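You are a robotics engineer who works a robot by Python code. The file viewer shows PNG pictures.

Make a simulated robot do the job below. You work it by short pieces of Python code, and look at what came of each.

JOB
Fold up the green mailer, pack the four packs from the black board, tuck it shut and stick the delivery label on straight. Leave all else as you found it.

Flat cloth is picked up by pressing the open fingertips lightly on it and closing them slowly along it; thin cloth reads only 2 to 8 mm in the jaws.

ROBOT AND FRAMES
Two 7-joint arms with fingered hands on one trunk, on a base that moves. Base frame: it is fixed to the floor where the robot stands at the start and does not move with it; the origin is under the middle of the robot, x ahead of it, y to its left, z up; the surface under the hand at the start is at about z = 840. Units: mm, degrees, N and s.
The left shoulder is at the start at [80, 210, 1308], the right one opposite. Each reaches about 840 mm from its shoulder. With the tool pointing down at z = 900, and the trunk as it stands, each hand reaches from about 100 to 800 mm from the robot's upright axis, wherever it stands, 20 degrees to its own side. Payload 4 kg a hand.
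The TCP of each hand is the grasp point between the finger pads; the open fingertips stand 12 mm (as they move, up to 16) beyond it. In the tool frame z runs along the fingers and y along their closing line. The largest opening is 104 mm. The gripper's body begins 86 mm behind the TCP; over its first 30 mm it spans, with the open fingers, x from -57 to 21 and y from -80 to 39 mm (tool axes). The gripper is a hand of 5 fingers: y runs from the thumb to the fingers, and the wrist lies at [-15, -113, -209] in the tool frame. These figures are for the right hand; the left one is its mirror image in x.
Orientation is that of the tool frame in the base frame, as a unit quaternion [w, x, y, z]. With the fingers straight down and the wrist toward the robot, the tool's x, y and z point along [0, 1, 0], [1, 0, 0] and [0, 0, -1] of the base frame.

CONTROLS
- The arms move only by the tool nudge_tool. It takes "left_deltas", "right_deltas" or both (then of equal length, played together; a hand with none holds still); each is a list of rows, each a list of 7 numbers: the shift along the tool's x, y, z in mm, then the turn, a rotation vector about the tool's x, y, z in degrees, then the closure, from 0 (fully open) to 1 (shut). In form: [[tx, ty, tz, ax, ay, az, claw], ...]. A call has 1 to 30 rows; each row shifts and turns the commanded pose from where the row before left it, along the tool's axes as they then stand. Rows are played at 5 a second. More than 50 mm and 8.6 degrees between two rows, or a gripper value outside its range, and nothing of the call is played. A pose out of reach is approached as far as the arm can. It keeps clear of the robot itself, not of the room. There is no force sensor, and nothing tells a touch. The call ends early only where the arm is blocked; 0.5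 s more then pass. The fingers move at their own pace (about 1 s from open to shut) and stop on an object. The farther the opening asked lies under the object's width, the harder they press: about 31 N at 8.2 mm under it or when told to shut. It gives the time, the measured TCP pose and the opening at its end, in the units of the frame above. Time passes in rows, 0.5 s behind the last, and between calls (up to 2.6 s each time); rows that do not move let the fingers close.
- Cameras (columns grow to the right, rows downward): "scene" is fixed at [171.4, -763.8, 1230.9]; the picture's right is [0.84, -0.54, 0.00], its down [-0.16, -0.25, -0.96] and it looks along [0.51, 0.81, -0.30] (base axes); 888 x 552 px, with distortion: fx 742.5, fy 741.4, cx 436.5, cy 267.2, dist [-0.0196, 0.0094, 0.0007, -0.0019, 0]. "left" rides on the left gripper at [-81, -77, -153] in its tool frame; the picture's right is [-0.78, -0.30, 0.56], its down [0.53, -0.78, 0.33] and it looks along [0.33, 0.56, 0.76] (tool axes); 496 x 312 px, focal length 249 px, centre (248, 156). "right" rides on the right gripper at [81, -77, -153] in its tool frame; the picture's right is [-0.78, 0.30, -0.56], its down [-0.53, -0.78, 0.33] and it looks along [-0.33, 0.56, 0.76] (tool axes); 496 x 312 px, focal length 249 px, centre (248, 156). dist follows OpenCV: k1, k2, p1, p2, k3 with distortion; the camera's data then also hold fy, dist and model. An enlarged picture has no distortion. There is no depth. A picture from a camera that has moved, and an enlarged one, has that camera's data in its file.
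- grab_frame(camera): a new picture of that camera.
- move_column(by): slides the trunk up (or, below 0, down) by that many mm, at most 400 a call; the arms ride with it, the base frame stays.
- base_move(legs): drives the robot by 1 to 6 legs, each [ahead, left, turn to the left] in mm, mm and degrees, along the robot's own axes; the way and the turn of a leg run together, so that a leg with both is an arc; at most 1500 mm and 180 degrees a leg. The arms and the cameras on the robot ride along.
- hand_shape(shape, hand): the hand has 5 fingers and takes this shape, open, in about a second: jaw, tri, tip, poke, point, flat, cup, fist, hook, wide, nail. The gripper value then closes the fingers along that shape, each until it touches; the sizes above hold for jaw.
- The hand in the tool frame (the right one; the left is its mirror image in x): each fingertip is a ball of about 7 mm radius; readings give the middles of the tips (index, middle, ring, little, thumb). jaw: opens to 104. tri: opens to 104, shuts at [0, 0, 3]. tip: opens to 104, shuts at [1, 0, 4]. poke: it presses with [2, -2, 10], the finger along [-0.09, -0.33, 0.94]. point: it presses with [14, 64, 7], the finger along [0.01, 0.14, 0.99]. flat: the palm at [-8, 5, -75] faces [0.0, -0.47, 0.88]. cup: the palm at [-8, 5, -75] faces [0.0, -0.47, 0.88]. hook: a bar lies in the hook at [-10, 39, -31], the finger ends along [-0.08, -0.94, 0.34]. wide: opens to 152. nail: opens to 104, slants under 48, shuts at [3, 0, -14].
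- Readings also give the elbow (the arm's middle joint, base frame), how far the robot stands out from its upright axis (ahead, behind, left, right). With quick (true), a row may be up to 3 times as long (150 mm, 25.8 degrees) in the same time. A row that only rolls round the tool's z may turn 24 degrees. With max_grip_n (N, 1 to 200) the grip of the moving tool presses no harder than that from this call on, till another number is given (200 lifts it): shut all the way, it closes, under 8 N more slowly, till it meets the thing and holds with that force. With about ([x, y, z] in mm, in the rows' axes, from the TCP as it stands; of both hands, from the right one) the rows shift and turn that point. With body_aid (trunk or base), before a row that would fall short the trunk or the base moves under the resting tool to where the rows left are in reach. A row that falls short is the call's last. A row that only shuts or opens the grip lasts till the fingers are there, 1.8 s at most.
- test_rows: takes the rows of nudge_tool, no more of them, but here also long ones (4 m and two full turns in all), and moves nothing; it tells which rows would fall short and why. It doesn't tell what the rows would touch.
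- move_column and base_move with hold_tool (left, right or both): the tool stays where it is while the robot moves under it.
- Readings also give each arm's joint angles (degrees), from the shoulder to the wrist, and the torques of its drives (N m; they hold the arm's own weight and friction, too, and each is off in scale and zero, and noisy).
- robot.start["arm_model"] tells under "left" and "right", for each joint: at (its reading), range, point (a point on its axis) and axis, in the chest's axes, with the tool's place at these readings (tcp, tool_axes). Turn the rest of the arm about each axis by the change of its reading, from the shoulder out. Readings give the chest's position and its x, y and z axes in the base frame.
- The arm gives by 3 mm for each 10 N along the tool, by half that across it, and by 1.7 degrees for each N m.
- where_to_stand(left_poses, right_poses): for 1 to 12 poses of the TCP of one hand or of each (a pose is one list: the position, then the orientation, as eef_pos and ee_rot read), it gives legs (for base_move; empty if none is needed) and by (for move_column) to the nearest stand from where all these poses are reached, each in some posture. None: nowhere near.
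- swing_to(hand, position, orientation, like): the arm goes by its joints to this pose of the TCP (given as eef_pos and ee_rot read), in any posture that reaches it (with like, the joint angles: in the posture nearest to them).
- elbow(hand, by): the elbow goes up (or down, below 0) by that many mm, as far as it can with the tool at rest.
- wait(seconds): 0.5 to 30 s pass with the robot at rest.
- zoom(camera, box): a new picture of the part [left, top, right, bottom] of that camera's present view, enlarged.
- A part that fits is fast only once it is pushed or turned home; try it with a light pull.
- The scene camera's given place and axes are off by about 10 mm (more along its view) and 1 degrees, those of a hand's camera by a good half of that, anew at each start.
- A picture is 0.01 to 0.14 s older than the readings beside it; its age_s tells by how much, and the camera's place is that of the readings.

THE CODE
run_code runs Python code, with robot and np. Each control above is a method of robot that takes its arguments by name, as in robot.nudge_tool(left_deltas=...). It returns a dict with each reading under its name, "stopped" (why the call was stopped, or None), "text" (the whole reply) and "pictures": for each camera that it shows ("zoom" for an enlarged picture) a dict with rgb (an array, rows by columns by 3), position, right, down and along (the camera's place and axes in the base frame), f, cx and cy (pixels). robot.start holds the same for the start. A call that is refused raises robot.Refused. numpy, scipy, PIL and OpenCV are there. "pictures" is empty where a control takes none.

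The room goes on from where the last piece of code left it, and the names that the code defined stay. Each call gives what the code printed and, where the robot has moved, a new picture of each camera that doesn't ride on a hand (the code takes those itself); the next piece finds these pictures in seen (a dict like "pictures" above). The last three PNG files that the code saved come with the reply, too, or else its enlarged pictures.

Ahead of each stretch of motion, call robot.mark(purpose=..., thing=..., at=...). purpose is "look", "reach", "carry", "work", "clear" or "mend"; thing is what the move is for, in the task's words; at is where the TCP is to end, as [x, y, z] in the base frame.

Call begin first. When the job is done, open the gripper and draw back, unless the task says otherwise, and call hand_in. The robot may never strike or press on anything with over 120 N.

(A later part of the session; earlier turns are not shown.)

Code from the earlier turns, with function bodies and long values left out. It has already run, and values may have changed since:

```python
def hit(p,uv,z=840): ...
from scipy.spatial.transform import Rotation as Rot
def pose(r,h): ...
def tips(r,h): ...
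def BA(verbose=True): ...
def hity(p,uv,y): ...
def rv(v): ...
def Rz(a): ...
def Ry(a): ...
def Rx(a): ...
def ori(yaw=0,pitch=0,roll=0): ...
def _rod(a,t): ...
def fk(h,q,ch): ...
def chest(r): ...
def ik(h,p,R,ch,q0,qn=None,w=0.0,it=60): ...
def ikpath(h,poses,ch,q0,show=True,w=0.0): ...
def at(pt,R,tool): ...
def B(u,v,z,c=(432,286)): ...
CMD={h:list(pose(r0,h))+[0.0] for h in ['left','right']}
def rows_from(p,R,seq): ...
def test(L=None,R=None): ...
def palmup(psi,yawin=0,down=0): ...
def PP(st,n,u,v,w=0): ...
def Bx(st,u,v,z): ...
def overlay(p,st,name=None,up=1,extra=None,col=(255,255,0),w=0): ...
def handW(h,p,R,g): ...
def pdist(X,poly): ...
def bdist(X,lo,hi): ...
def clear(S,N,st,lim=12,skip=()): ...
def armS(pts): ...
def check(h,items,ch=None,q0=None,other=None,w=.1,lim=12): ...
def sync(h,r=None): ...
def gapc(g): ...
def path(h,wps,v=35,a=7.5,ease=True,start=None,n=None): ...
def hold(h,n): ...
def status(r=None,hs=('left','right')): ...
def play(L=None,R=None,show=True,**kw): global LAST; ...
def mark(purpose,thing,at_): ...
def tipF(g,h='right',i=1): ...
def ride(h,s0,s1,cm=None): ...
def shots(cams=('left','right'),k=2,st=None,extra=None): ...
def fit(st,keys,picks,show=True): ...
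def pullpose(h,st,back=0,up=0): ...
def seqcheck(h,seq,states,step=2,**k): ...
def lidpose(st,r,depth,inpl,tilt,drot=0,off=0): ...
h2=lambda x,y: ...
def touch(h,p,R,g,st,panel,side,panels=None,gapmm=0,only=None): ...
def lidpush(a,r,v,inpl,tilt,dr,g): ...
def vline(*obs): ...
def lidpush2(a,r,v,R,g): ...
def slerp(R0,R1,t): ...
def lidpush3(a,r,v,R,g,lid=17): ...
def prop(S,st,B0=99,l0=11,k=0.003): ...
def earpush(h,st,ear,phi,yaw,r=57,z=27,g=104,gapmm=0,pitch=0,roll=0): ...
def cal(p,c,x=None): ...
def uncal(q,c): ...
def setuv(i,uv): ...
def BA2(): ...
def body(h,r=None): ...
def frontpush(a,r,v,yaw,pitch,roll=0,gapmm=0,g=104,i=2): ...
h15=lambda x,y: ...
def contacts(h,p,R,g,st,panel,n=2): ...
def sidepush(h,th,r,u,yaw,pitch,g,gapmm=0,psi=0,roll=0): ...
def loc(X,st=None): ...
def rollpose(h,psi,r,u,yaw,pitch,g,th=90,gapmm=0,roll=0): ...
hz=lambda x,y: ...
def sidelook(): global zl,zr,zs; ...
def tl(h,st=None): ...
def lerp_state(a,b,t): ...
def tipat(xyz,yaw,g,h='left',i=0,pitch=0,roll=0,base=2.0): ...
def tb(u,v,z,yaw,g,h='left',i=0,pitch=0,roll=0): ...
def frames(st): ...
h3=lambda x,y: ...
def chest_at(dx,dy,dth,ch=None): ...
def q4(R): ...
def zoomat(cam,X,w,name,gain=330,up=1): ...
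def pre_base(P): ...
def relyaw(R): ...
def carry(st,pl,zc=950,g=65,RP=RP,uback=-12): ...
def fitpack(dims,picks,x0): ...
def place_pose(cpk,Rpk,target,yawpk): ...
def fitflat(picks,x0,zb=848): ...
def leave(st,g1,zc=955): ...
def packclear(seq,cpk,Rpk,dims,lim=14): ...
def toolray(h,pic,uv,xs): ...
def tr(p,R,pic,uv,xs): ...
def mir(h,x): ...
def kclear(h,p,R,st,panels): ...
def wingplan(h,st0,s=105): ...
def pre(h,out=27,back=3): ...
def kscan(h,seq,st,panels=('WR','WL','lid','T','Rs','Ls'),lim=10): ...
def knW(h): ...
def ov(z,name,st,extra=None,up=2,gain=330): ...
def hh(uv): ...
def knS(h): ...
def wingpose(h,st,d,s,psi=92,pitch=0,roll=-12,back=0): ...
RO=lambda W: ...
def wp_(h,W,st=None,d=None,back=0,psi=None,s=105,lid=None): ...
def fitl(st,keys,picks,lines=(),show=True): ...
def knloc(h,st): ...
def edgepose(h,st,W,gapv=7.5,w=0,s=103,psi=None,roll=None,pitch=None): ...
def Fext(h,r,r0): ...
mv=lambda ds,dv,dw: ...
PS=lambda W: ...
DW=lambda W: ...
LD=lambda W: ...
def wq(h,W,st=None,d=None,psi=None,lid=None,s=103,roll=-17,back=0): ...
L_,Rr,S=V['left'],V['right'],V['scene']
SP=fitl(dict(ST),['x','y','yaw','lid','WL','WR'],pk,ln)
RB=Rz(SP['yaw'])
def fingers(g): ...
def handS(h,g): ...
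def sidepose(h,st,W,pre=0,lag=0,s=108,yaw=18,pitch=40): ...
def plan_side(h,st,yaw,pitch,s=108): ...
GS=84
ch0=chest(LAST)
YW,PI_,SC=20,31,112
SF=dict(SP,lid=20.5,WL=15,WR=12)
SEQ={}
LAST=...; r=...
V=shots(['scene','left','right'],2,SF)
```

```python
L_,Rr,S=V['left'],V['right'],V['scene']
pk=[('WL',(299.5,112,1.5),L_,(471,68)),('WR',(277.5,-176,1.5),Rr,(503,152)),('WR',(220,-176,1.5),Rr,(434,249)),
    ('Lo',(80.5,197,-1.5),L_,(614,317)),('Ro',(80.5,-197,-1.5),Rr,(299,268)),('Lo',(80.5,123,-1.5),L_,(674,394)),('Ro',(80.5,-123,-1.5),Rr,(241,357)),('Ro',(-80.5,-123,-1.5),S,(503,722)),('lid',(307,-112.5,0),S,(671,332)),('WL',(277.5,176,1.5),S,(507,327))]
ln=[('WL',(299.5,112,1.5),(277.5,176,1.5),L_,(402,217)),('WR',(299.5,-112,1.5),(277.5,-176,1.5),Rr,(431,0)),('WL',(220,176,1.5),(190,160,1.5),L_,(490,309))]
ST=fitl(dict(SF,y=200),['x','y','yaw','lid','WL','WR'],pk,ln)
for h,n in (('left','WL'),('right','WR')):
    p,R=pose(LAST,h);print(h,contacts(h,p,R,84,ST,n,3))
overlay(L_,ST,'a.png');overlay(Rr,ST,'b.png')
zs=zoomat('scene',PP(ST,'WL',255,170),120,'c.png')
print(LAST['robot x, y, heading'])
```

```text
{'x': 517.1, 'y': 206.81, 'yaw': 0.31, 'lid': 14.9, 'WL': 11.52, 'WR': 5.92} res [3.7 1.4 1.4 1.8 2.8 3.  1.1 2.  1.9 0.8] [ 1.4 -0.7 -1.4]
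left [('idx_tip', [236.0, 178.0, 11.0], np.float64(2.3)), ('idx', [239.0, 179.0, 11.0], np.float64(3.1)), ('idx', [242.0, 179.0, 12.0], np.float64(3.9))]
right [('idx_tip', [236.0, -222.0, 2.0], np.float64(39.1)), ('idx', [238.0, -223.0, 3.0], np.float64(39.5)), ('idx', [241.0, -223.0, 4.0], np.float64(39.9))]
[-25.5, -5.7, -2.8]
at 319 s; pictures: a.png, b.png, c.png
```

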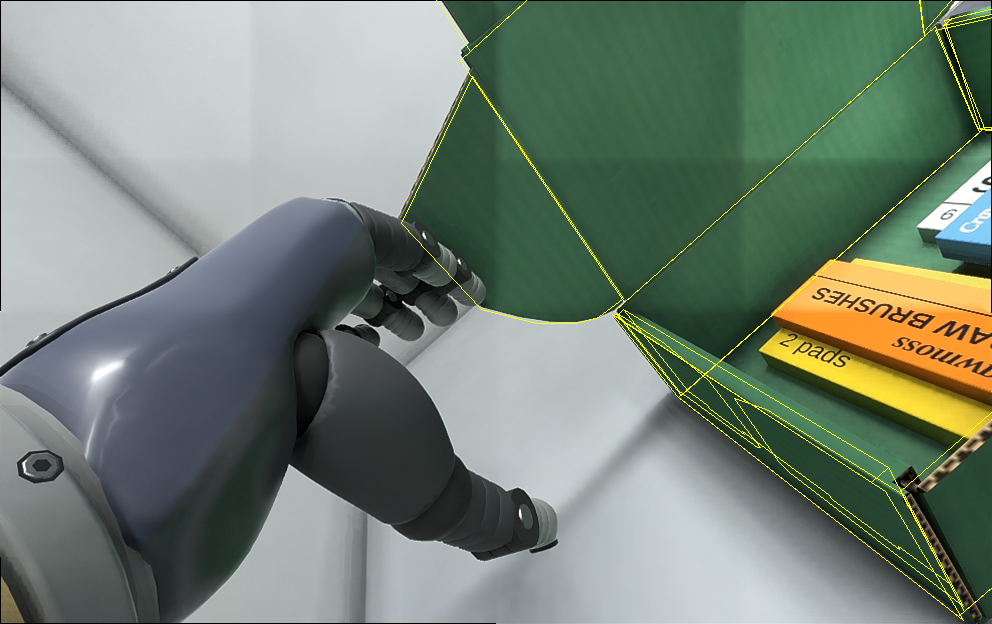

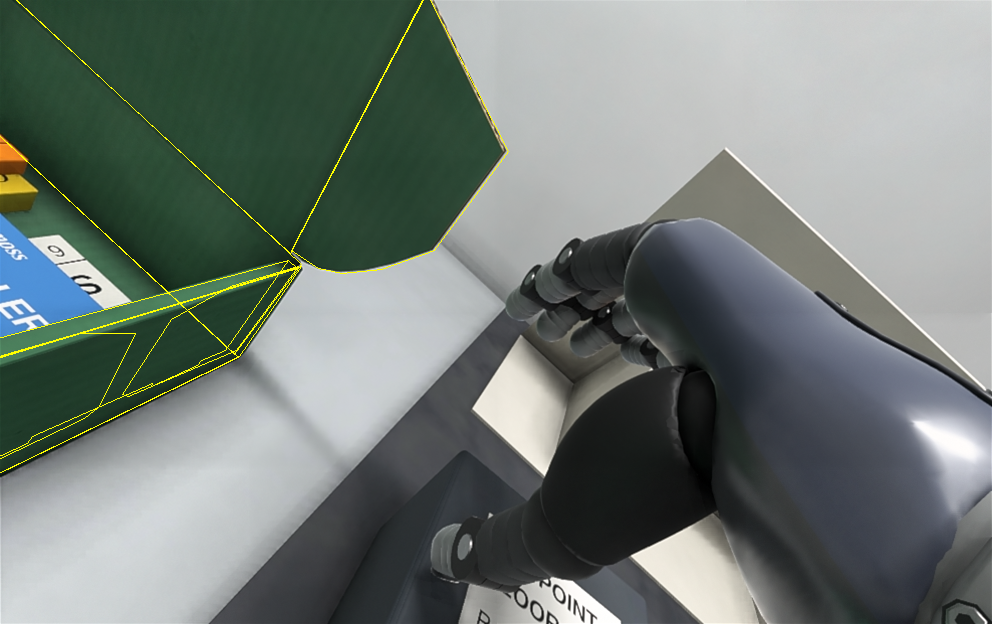

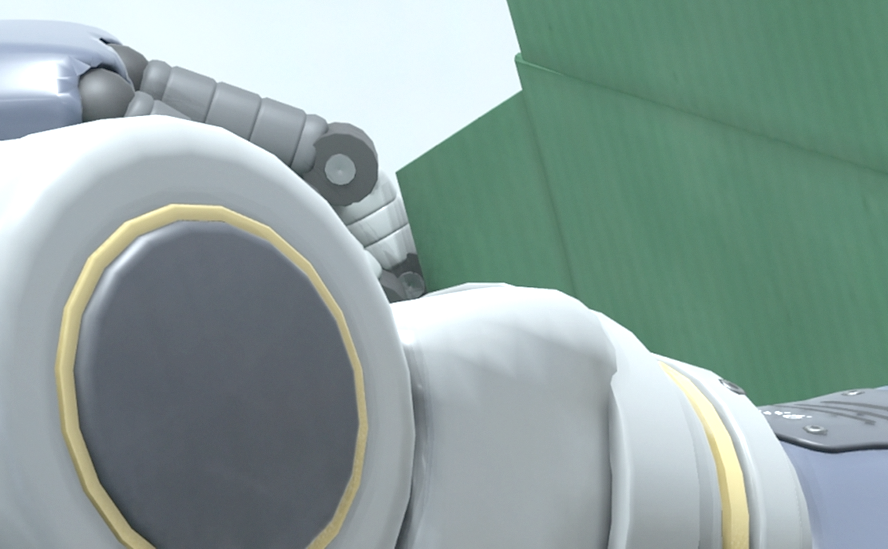

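```python
SP=dict(ST,lid=16);RB=Rz(SP['yaw']);SC=113
def sp(h,W,pre=0,lag=0,st=None,**k): return sidepose(h,st or SP,W,pre,lag,s=k.pop('s',SC),yaw=k.pop('yaw',YW),pitch=k.pop('pitch',PI_))[:3]
p,R,c=CMD['left']
tL=sp('left',12,-9);tR=sp('right',7,-12)
sL=path('left',[(p+RB@[-2,10,0],R,c,6),(tL[0],tL[1],tL[2],9),sp('left',12,-2)+(5,)],n=8)
sR=path('right',[(tR[0],tR[1],tR[2],9),sp('right',7,-2)+(5,)],n=8)
for i,(p_,R_,c_) in enumerate(sL): print(i,contacts('left',p_,R_,GS,ST,'WL',1),contacts('right',*sR[i][:2],GS,ST,'WR',1))
o=seqcheck('left',sL[-1:],SP,w=.0001);o=seqcheck('right',sR[-1:],SP,w=.0001)
mark('reach','mailer lid wings',sR[-1][0])
r=play(L=sL,R=sR)
TL0=r['left_joint torques'];TR0=r['right_joint torques']
V=shots(['left','right'],2,ST)
```

```text
0 [('idx_tip', [236.0, 181.0, 11.0], np.float64(3.7))] [('idx_tip', [235.0, -219.0, -0.0], np.float64(35.8))]
1 [('idx_tip', [237.0, 186.0, 11.0], np.float64(6.7))] [('idx_tip', [233.0, -212.0, -4.0], np.float64(29.1))]
2 [('idx_tip', [236.0, 189.0, 10.0], np.float64(8.1))] [('idx_tip', [231.0, -204.0, -9.0], np.float64(21.8))]
3 [('idx_tip', [234.0, 188.0, -0.0], np.float64(5.1))] [('idx', [236.0, -198.0, -10.0], np.float64(16.0))]
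4 [('idx', [242.0, 188.0, -8.0], np.float64(6.7))] [('idx', [244.0, -192.0, -9.0], np.float64(10.5))]
5 [('idx', [247.0, 189.0, -9.0], np.float64(7.2))] [('idx', [247.0, -188.0, -7.0], np.float64(5.5))]
6 [('idx', [250.0, 185.0, -7.0], np.float64(3.3))] [('idx', [250.0, -185.0, -5.0], np.float64(2.2))]
7 [('idx', [250.0, 183.0, -6.0], np.float64(1.1))] [('idx', [250.0, -184.0, -5.0], np.float64(0.8))]
0        [-98 -39 122  75  87 -51 -61]  el [  82  383 1038] wr [ 358  491 1089] ['WL:idx 2'] 
0        [ 13  23 -52  90  -7 -40  27]  el [ 145 -262  998] wr [ 366  -80 1090] ['WR:idx 1'] 
rows 8 t 321.2 chest [-21.9, -3.0, 1278.1] 
left pos [544.7 406.6 967.2] err [-0.8 -1.4 -0.6] rot err [ 0.2 -0.1  0.5] gap 82.6 q [-94.4, -41.5, 114.3, 75.8, 91.4, -47.1, -60.7] el [73.3, 393.9, 1049.8]
   tips [[-5.7, 49.5, 3.0], [11.0, 49.1, 3.3], [26.4, 50.1, -0.8], [42.1, 45.8, -13.5], [0.6, -50.4, 2.5]] tq [-0.77, -10.75, 3.76, 5.9, 0.85, 0.42, 0.01]
right pos [552.3   5.6 969.5] err [-0.8  0.4  0.5] rot err [-0.1  0.2 -0. ] gap 84.3 q [13.2, 22.7, -51.6, 90.7, -7.8, -40.6, 27.2] el [144.6, -261.6, 997.5]
   tips [[5.9, 48.7, 3.9], [-11.8, 49.5, 4.3], [-28.5, 49.8, 1.1], [-42.7, 49.6, -15.4], [-0.1, -50.2, 3.3]] tq [0.58, 8.53, 1.71, 6.03, -0.4, 1.11, -0.03]
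at 321 s; pictures: scene, left.png, right.png
```

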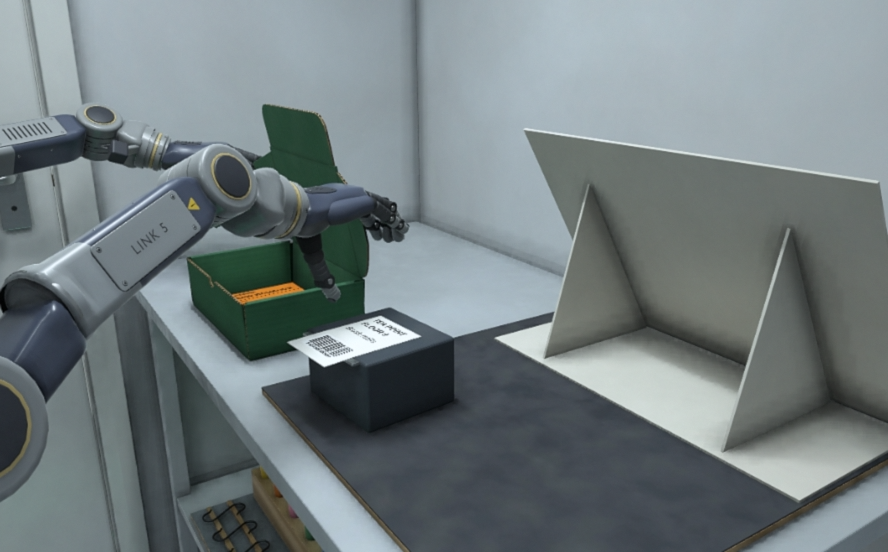

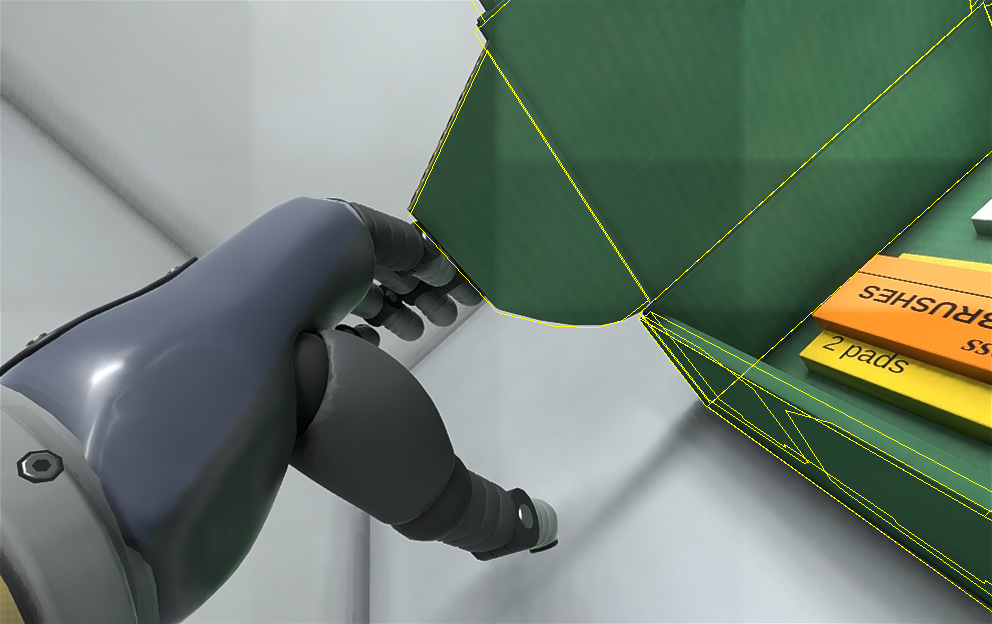

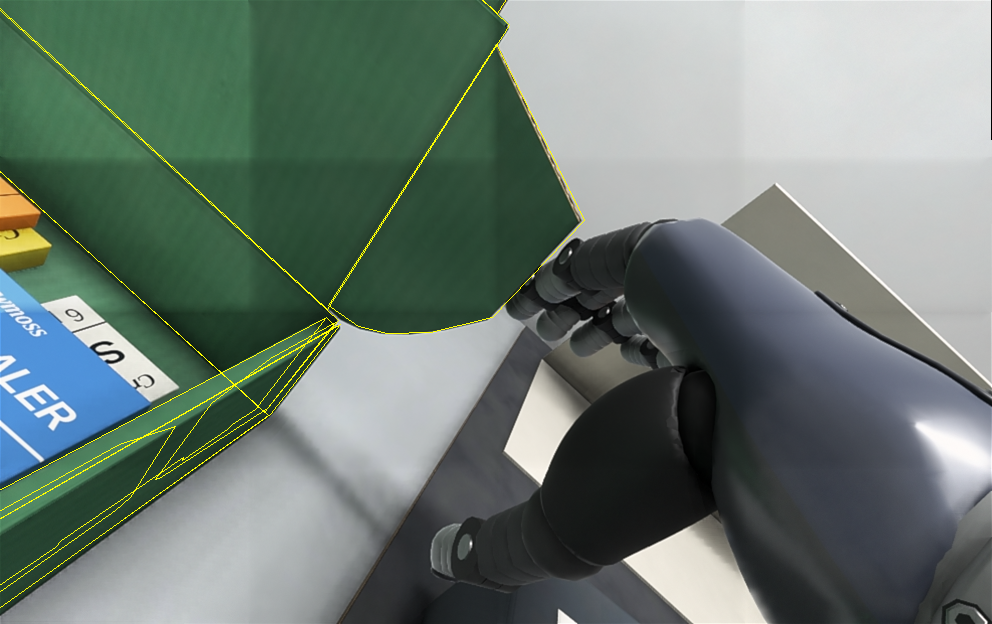

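```python
SP=dict(ST,lid=15);SC=109
for W in (10,30,50,65,75,92): print(W,sidepose('right',SP,W,0,7,s=SC,yaw=YW,pitch=PI_)[4])
sL=[sp('left',12,-1.5,4),sp('left',12,0.5,7)];sR=[sp('right',7,-1,4),sp('right',7,1.5,7)]
for WL_,WR_,pre in [(13,9,3),(15,13,4.5),(19,18,5),(24,24,5),(28,28,4.8)]:
    sL.append(sp('left',WL_,pre,8));sR.append(sp('right',WR_,pre+1,6.5))
print(np.round(rows_from(*CMD['right'][:2],sR),1)[:,:3].tolist())
mark('work','mailer lid wings',sR[-1][0])
r=play(L=sL,R=sR)
print(Fext('left',LAST,TL0).round(1),Fext('right',LAST,TR0).round(1))
ST=dict(SP,WL=28,WR=28)
V=shots(['left','right'],2,ST)
```

```text
10 ('idx', [112.0, -183.0, -5.0])
30 ('idx', [112.0, -181.0, -8.0])
50 ('idx', [112.0, -178.0, -9.0])
65 ('idx', [112.0, -176.0, -9.0])
75 ('idx_tip', [74.0, -156.0, -9.0])
92 ('idx_tip', [74.0, -154.0, -9.0])
[[-0.1, 4.6, 5.9], [2.3, 3.7, 1.6], [3.4, -1.6, -0.4], [3.6, -3.2, -1.0], [3.6, -4.2, -1.3], [4.2, -4.9, -1.5], [2.9, -3.1, -1.0]]
rows 7 t 322.9 chest [-22.1, -3.3, 1278.1] 
left pos [540.2 394.7 963.7] err [0.6 2.1 0.9] rot err [-0.2 -0.1  0.3] gap 82.9 q [-92.5, -39.6, 112.6, 78.5, 89.8, -46.5, -59.7] el [64.2, 389.0, 1040.4]
   tips [[-5.7, 49.5, 3.0], [11.0, 49.1, 3.3], [26.4, 50.1, -0.8], [42.1, 45.8, -13.5], [0.6, -50.4, 2.5]] tq [-2.81, -9.24, 1.98, 7.19, 1.06, -0.19, -0.09]
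right pos [540.3  18.9 963.3] err [ 0.1 -2.7  0.7] rot err [ 0.2  0.1 -0.4] gap 82.8 q [10.2, 20.7, -50.8, 90.9, -12.7, -40.7, 30.9] el [135.0, -255.2, 992.6]
   tips [[6.0, 48.8, 3.7], [-11.8, 49.5, 4.3], [-28.5, 49.8, 1.1], [-42.7, 49.6, -15.4], [-0.1, -50.2, 3.3]] tq [-1.58, 8.08, -0.21, 6.78, 0.0, 1.56, -0.12]
[0.3 4.7 0.3] [ 1.8 -3.7 -0.4]
at 323 s; pictures: scene, left.png, right.png
```

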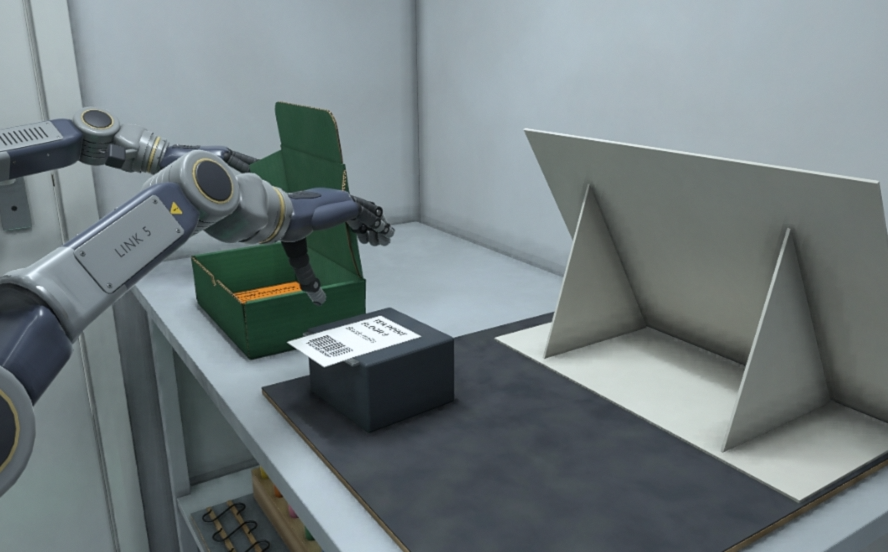

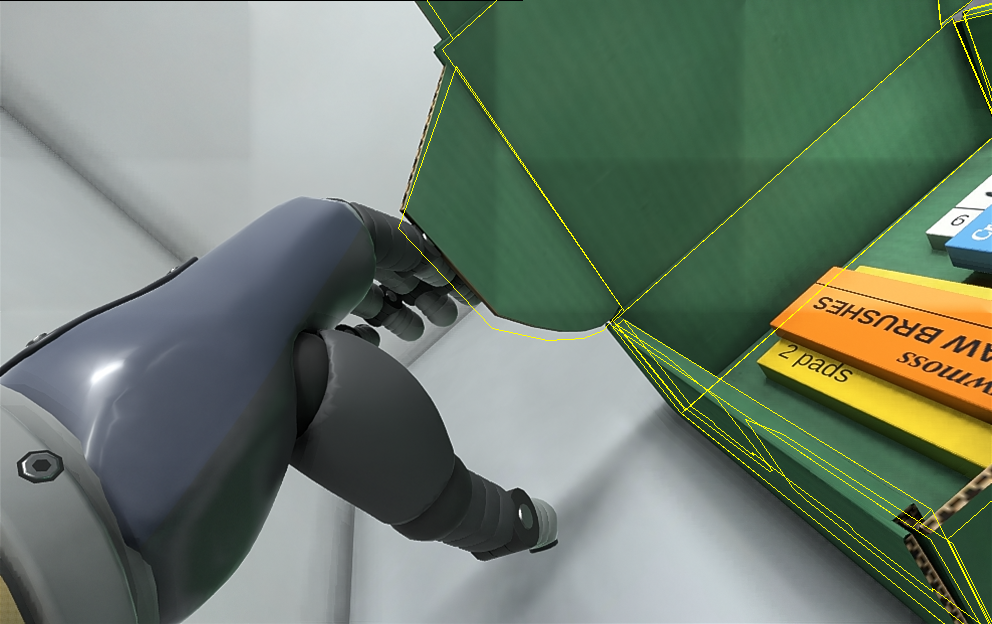

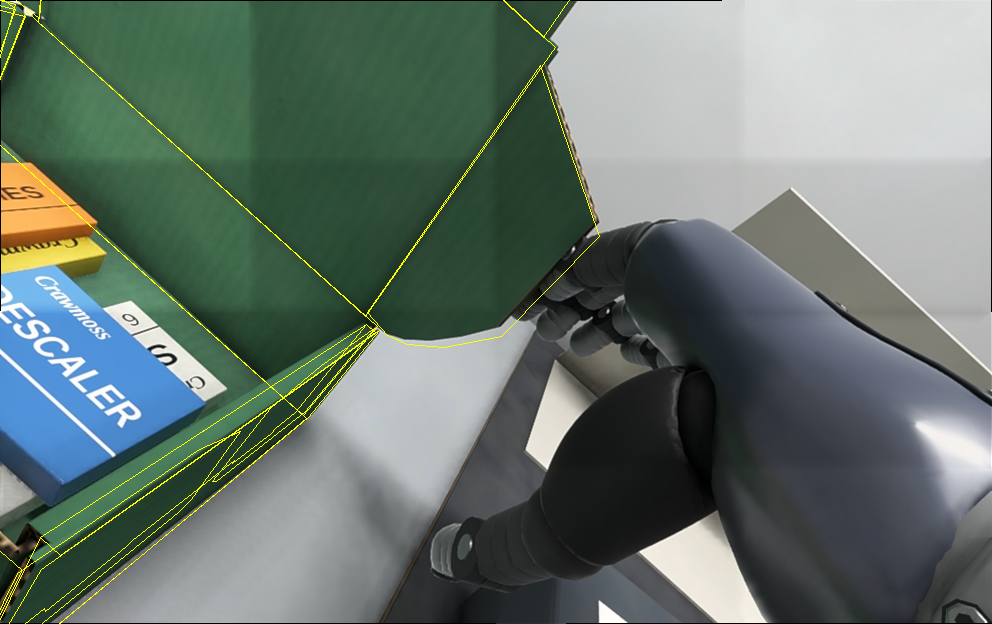

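```python
L_,Rr=V['left'],V['right'];S=cal(seen['scene'],'S')
pk=[('WL',(299.5,112,1.5),L_,(448,66)),('WR',(299.5,-112,1.5),Rr,(545,67)),('WL',(277.5,176,1.5),L_,(405,212)),('WR',(277.5,-176,1.5),Rr,(595,224)),('WL',(220,176,1.5),L_,(495,315)),('WR',(220,-176,1.5),Rr,(511,318)),
    ('Lo',(80.5,197,-1.5),L_,(607,326)),('Ro',(80.5,-197,-1.5),Rr,(379,332)),('Lo',(80.5,123,-1.5),L_,(672,405)),('Ro',(80.5,-123,-1.5),Rr,(310,415)),('Ro',(-80.5,-123,-1.5),S,(250,359))]
ST=fitl(dict(ST),['x','y','yaw','lid','WL','WR'],pk)
for h,n in (('left','WL'),('right','WR')):
    p,R=pose(LAST,h);print(h,contacts(h,p,R,84,ST,n,2))
    T=frames(ST)[n];print([(T[0].T@(p+R@mir(h,x)-T[1])-[152,0,0]).round(0).tolist() for x in fingers(84)['idx']])
    for lag in (6,8,10,12): print(lag,(CMD[h][0]-sidepose(h,ST,ST[n],0,lag,s=SC,yaw=YW,pitch=PI_)[0]).round(1))
```

```text
{'x': 521.18, 'y': 208.83, 'yaw': -0.83, 'lid': 10.47, 'WL': 36.91, 'WR': 28.18} res [1.8 0.9 1.  3.4 0.8 3.9 2.3 1.8 2.7 1.8 0.8] []
left [('idx', [258.0, 180.0, -7.0], np.float64(-0.8)), ('idx', [255.0, 179.0, -8.0], np.float64(-0.6))]
[[137.0, 211.0, 14.0], [109.0, 182.0, -6.0], [89.0, 172.0, -13.0], [74.0, 168.0, -17.0]]
6 [-5.7 -2.  -1.9]
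8 [-7.7 -1.3 -2.1]
10 [-9.7 -0.7 -2.3]
12 [-11.6  -0.   -2.5]
right [('idx', [251.0, -178.0, -4.0], np.float64(-3.9)), ('idx', [254.0, -179.0, -3.0], np.float64(-3.8))]
[[136.0, -209.0, 22.0], [108.0, -182.0, -1.0], [88.0, -173.0, -9.0], [73.0, -169.0, -13.0]]
6 [-7.9  4.4 -3.1]
8 [-9.9  3.7 -3.3]
10 [-11.9   3.2  -3.5]
12 [-13.9   2.6  -3.7]
at 323 s; pictures: none, as the robot has not moved
```

```python
SP=dict(ST);RB=Rz(SP['yaw'])
off={h:CMD[h][0]-sidepose(h,SP,SP[n],0,0,s=SC,yaw=YW,pitch=PI_)[0] for h,n in (('left','WL'),('right','WR'))};print(off)
SEQ={'left':[],'right':[]}
for f in [.05,.15,.27,.39,.51,.63,.75,.86,.95,1]:
    for h,n,sg in (('left','WL',1),('right','WR',-1)):
        W=SP[n]+(93-SP[n])*f;st=dict(SP,lid=SP['lid']+3.5*min(1,f*1.5))
        p,R,c=sp(h,W,0,0,st);SEQ[h].append((p+off[h]+RB@[0,sg*0.8*f,0],R,c))
for h in SEQ:
    print(np.round(rows_from(*CMD[h][:2],SEQ[h]),1)[:,:6].tolist())
    o=seqcheck(h,SEQ[h][-1:],dict(SP,WL=93,WR=93,lid=14),w=.0001)
mark('work','mailer lid wings',SEQ['right'][-1][0])
r=play(L=SEQ['left'],R=SEQ['right'])
ST=dict(SP,WL=93,WR=93,lid=14)
V=shots(['scene','left','right'],2,ST)
```

```text
{'left': array([ 0.22864894, -3.94522652, -1.18396176]), 'right': array([-1.87746389,  6.14122857, -2.39555794])}
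[[-2.7, -2.1, -0.7, 0.0, -0.6, 1.0], [-5.7, -3.8, -1.0, 0.0, 0.0, 0.0], [-7.2, -4.0, -0.8, 0.0, 0.0, 0.0], [-7.5, -3.2, -0.4, 0.0, 0.0, 0.0], [-7.7, -2.5, 0.1, 0.0, 0.0, 0.0], [-7.7, -1.7, 0.5, 0.0, 0.0, 0.0], [-6.2, -0.3, 0.5, 0.0, 0.0, 0.0], [-5.2, 0.7, 0.6, 0.0, 0.0, 0.0], [-4.1, 1.0, 0.7, 0.0, 0.0, 0.0], [-2.2, 0.8, 0.4, 0.0, 0.0, 0.0]]
0        [-84 -32 105  89  82 -47 -56]  el [  36  355 1021] wr [ 321  432 1076] ['WL:idx_tip -3'] 
[[2.9, -2.6, -0.9, -0.0, -0.6, 1.0], [6.0, -5.0, -1.6, 0.0, 0.0, 0.0], [7.8, -5.2, -1.4, 0.0, 0.0, 0.0], [8.3, -4.3, -0.8, 0.0, 0.0, 0.0], [8.7, -3.3, -0.2, 0.0, 0.0, 0.0], [8.9, -2.2, 0.3, 0.0, 0.0, 0.0], [7.9, -0.5, 0.5, 0.0, 0.0, 0.0], [6.1, 0.6, 0.6, 0.0, 0.0, 0.0], [4.8, 1.1, 0.8, 0.0, 0.0, 0.0], [2.5, 0.9, 0.5, 0.0, 0.0, 0.0]]
0        [ -2  20 -50  90 -27 -46  45]  el [ 135 -234  992] wr [ 313   -6 1075] ['WR:idx_tip -5'] 
rows 10 t 325.2 chest [-21.7, -3.0, 1279.2] 
left pos [508.1 344.4 955.9] err [ 0.5 -0.3  0.7] rot err [-0.  -0.1  0.5] gap 82.9 q [-82.5, -31.5, 104.6, 90.0, 81.3, -47.2, -55.7] el [32.7, 350.4, 1020.5]
   tips [[-5.7, 49.5, 3.0], [11.0, 49.1, 3.3], [26.4, 50.1, -0.8], [42.1, 45.8, -13.5], [0.6, -50.4, 2.5]] tq [-2.77, -7.19, 1.99, 6.57, 1.05, 0.25, 0.04]
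right pos [500.6  75.4 954.7] err [-0.8 -0.2  0.8] rot err [-0.1 -0.2 -0.2] gap 84.8 q [-1.9, 19.1, -50.4, 90.2, -28.1, -46.4, 45.9] el [129.1, -233.5, 992.0]
   tips [[5.5, 48.0, 5.3], [-11.8, 49.5, 4.3], [-28.5, 49.8, 1.1], [-42.7, 49.6, -15.4], [-0.1, -50.2, 3.3]] tq [0.48, 7.73, 0.55, 6.76, -0.41, 1.36, -0.09]
at 325 s; pictures: scene, scene.png, left.png, right.png
```

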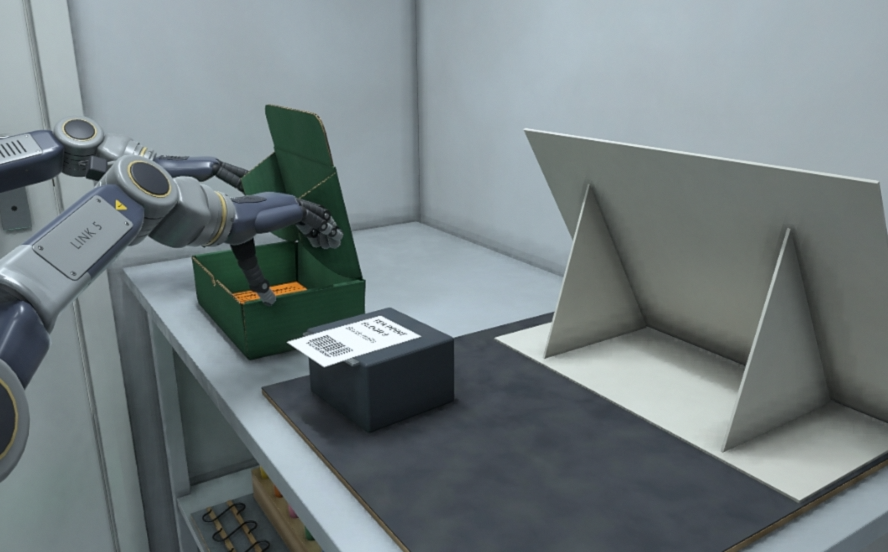

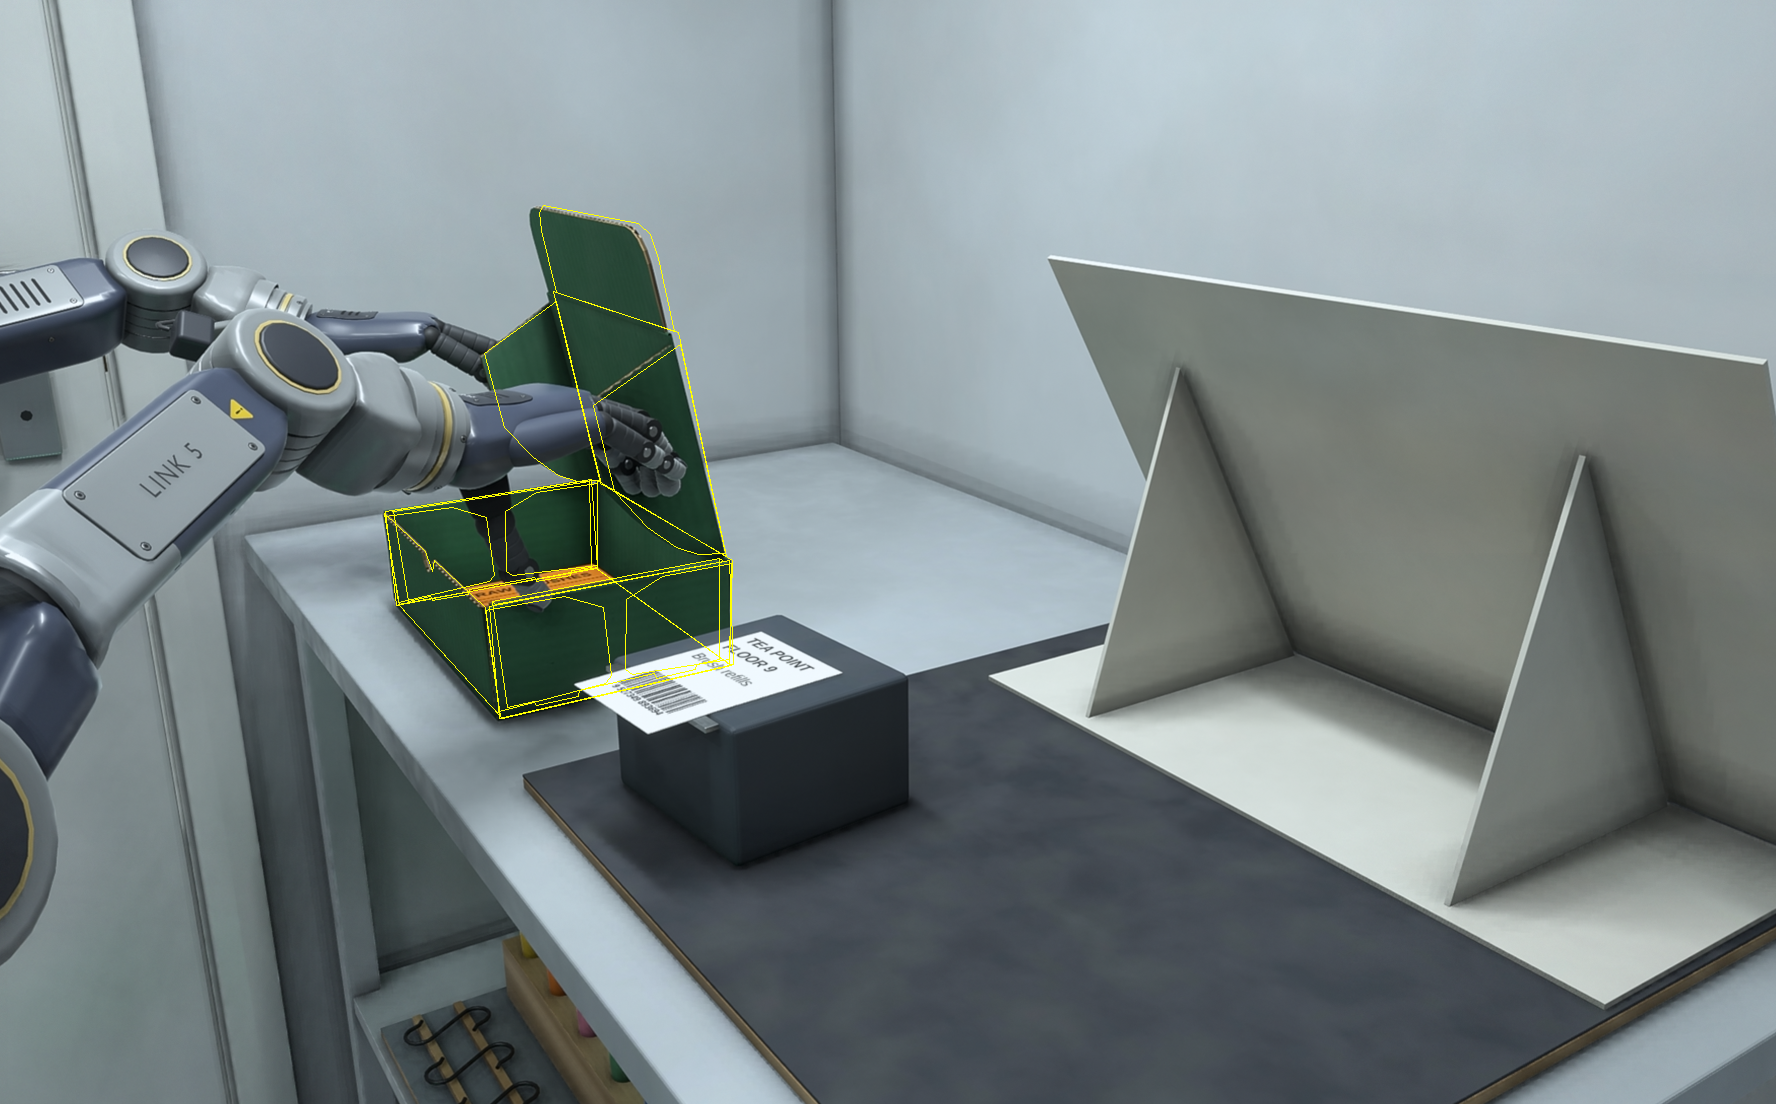

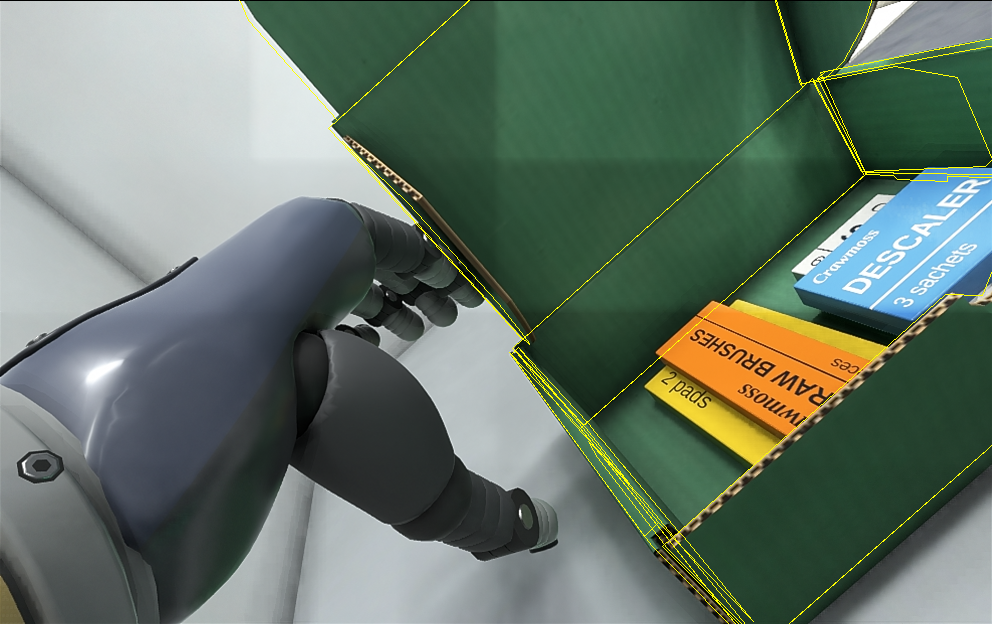

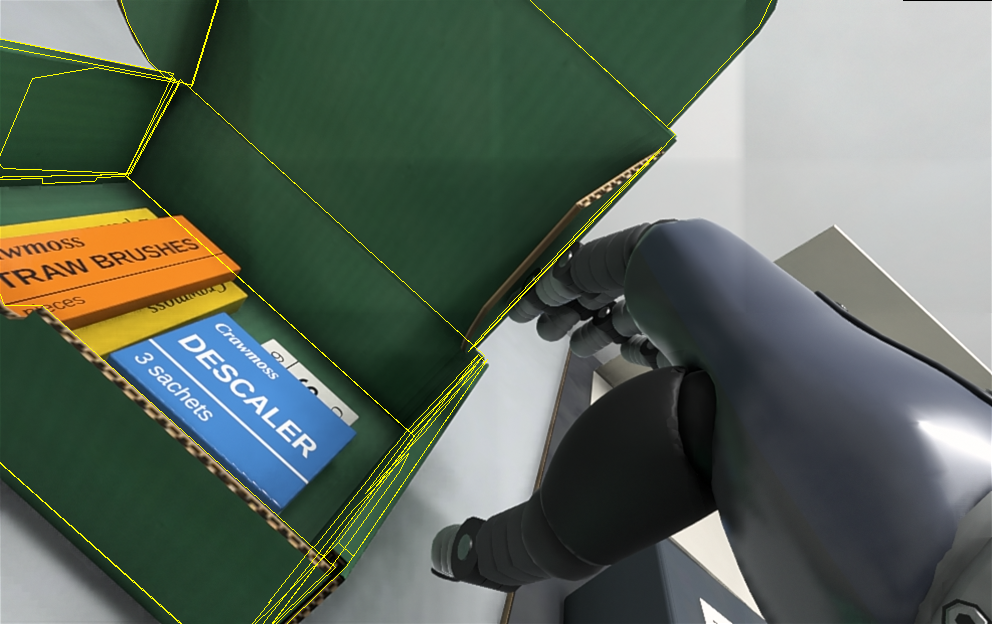

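```python
L_,Rr,S=V['left'],V['right'],V['scene']
pk=[('WL',(277.5,176,0),L_,(418,196)),('WR',(277.5,-176,0),Rr,(580,206)),('WL',(220,176,0),L_,(510,302)),('WR',(220,-176,0),Rr,(487,306)),('lid',(307,112.5,0),L_,(333,123)),('lid',(307,-112.5,0),Rr,(675,137)),
    ('Lo',(80.5,197,-1.5),L_,(510,352)),('Ro',(80.5,-197,-1.5),Rr,(489,366)),('Ro',(-80.5,-123,-1.5),S,(501,718)),('Lo',(-80.5,123,-1.5),S,(397,604)),('WL',(277.5,176,1.5),S,(483,356)),('lid',(307,-112.5,0),S,(670,335))]
ST=fitl(dict(ST),['x','y','yaw','lid','WL','WR'],pk)
TIP={}
for h,n in (('left','WL'),('right','WR')):
    p,R=pose(LAST,h);T=frames(ST)[n];tp=p+R@np.array(LAST[h+'_fingertips'][0])
    print(h,(T[0].T@(tp-T[1])-[152,0,0]).round(1),loc(tp,ST).round(1))
    T=frames(ST)['lid'];TIP[h]=T[0].T@(tp-T[1])
for lid in (30,40,45,50,54,58):
    s=dict(ST,lid=lid);print(lid,94-lid,[loc(PP(s,'lid',*TIP[h]),ST).round(0) for h in TIP],loc(PP(s,'WR',220,-176),ST).round(0),loc(PP(s,'WR',190,-160),ST).round(0))
```

```text
{'x': 520.62, 'y': 207.73, 'yaw': -1.18, 'lid': 15.45, 'WL': 95.64, 'WR': 99.57} res [1.6 0.6 0.6 0.5 2.1 1.6 0.3 1.7 2.  0.8 1.7 1.2] []
left [ 75.1 157.1  -9.1] [ 24.3 116.6 137.4]
right [  71.8 -160.1   -8.5] [  21.9 -112.4  133.5]
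30 64 [array([ 10., 117., 120.]), array([   9., -112.,  116.])] [  -2. -101.  106.] [  25. -104.   86.]
40 54 [array([  3., 117., 107.]), array([   2., -112.,  102.])] [  -7. -101.   91.] [  23. -104.   76.]
45 49 [array([  0., 117., 100.]), array([   0., -112.,   95.])] [  -8. -101.   83.] [  23. -104.   70.]
50 44 [array([ -2., 117.,  92.]), array([  -2., -112.,   88.])] [  -9. -101.   75.] [  24. -104.   65.]
54 40 [array([ -3., 117.,  86.]), array([  -2., -112.,   82.])] [  -9. -101.   68.] [  25. -104.   61.]
58 36 [array([ -4., 117.,  80.]), array([  -3., -112.,   75.])] [  -8. -101.   62.] [  26. -104.   57.]
at 325 s; pictures: none, as the robot has not moved
```

```python
SP=dict(ST);RB=Rz(SP['yaw'])
SEQ={'left':[],'right':[]}
for f in [.04,.13,.26,.40,.54,.68,.81,.93,1]:
    s=dict(SP,lid=SP['lid']+(48.5-SP['lid'])*f)
    for h,ox in (('left',0.5),('right',-3)):
        d=PP(s,'lid',*(TIP[h]+np.array([-1.3,0,-0.8])*min(1,3*f)))-PP(SP,'lid',*TIP[h])+RB@[0,ox*min(1,2*f),0]
        SEQ[h].append((CMD[h][0]+d,CMD[h][1],CMD[h][2]))
ST=dict(SP,lid=48.5,WR=96,WL=95)
for h in SEQ: o=seqcheck(h,SEQ[h][-1:],ST,w=.0001,lim=14)
mark('work','mailer lid',SEQ['right'][-1][0])
r=play(L=SEQ['left'],R=SEQ['right'])
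V=shots(['scene','left','right'],2,ST)
```

```text
0        [-75 -25 101  87  84 -49 -67]  el [  20  320 1006] wr [ 297  433 1033] ['Lo:idx_tip 12', 'Ls:idx_tip 10', 'Li:idx_tip 11', 'WL:idx_tip 0'] 
0        [ -1  13 -50  87 -36 -40  50]  el [  98 -234  984] wr [ 291   -8 1031] ['Ro:mid_tip 10', 'Rs:idx_tip 8', 'Ri:idx_tip 9', 'WR:idx_tip -1'] 
rows 9 t 327.5 chest [-21.6, -3.1, 1279.1] 
left pos [484.7 344.9 911.6] err [ 1.1 -0.8 -0.2] rot err [-0.1  0.1  0.1] gap 82.9 q [-74.0, -25.0, 100.3, 87.0, 83.6, -49.4, -67.3] el [19.8, 318.9, 1008.2]
   tips [[-5.7, 49.5, 3.0], [11.0, 49.1, 3.3], [26.4, 50.1, -0.8], [42.1, 45.8, -13.5], [0.6, -50.4, 2.5]] tq [-1.28, -6.99, 2.69, 7.07, 0.72, 0.47, 0.09]
right pos [479.   73.2 908.7] err [-0.8  0.1 -1.2] rot err [-0.1 -0.1 -0. ] gap 84.5 q [-1.1, 12.0, -50.3, 87.6, -36.9, -39.7, 50.5] el [96.3, -235.1, 982.4]
   tips [[7.0, 48.8, 3.7], [-11.8, 49.5, 4.3], [-28.5, 49.8, 1.1], [-42.7, 49.6, -15.4], [-0.1, -50.2, 3.3]] tq [0.94, 6.94, 0.65, 6.69, -0.54, 0.66, -0.1]
at 327 s; pictures: scene, scene.png, left.png, right.png
```

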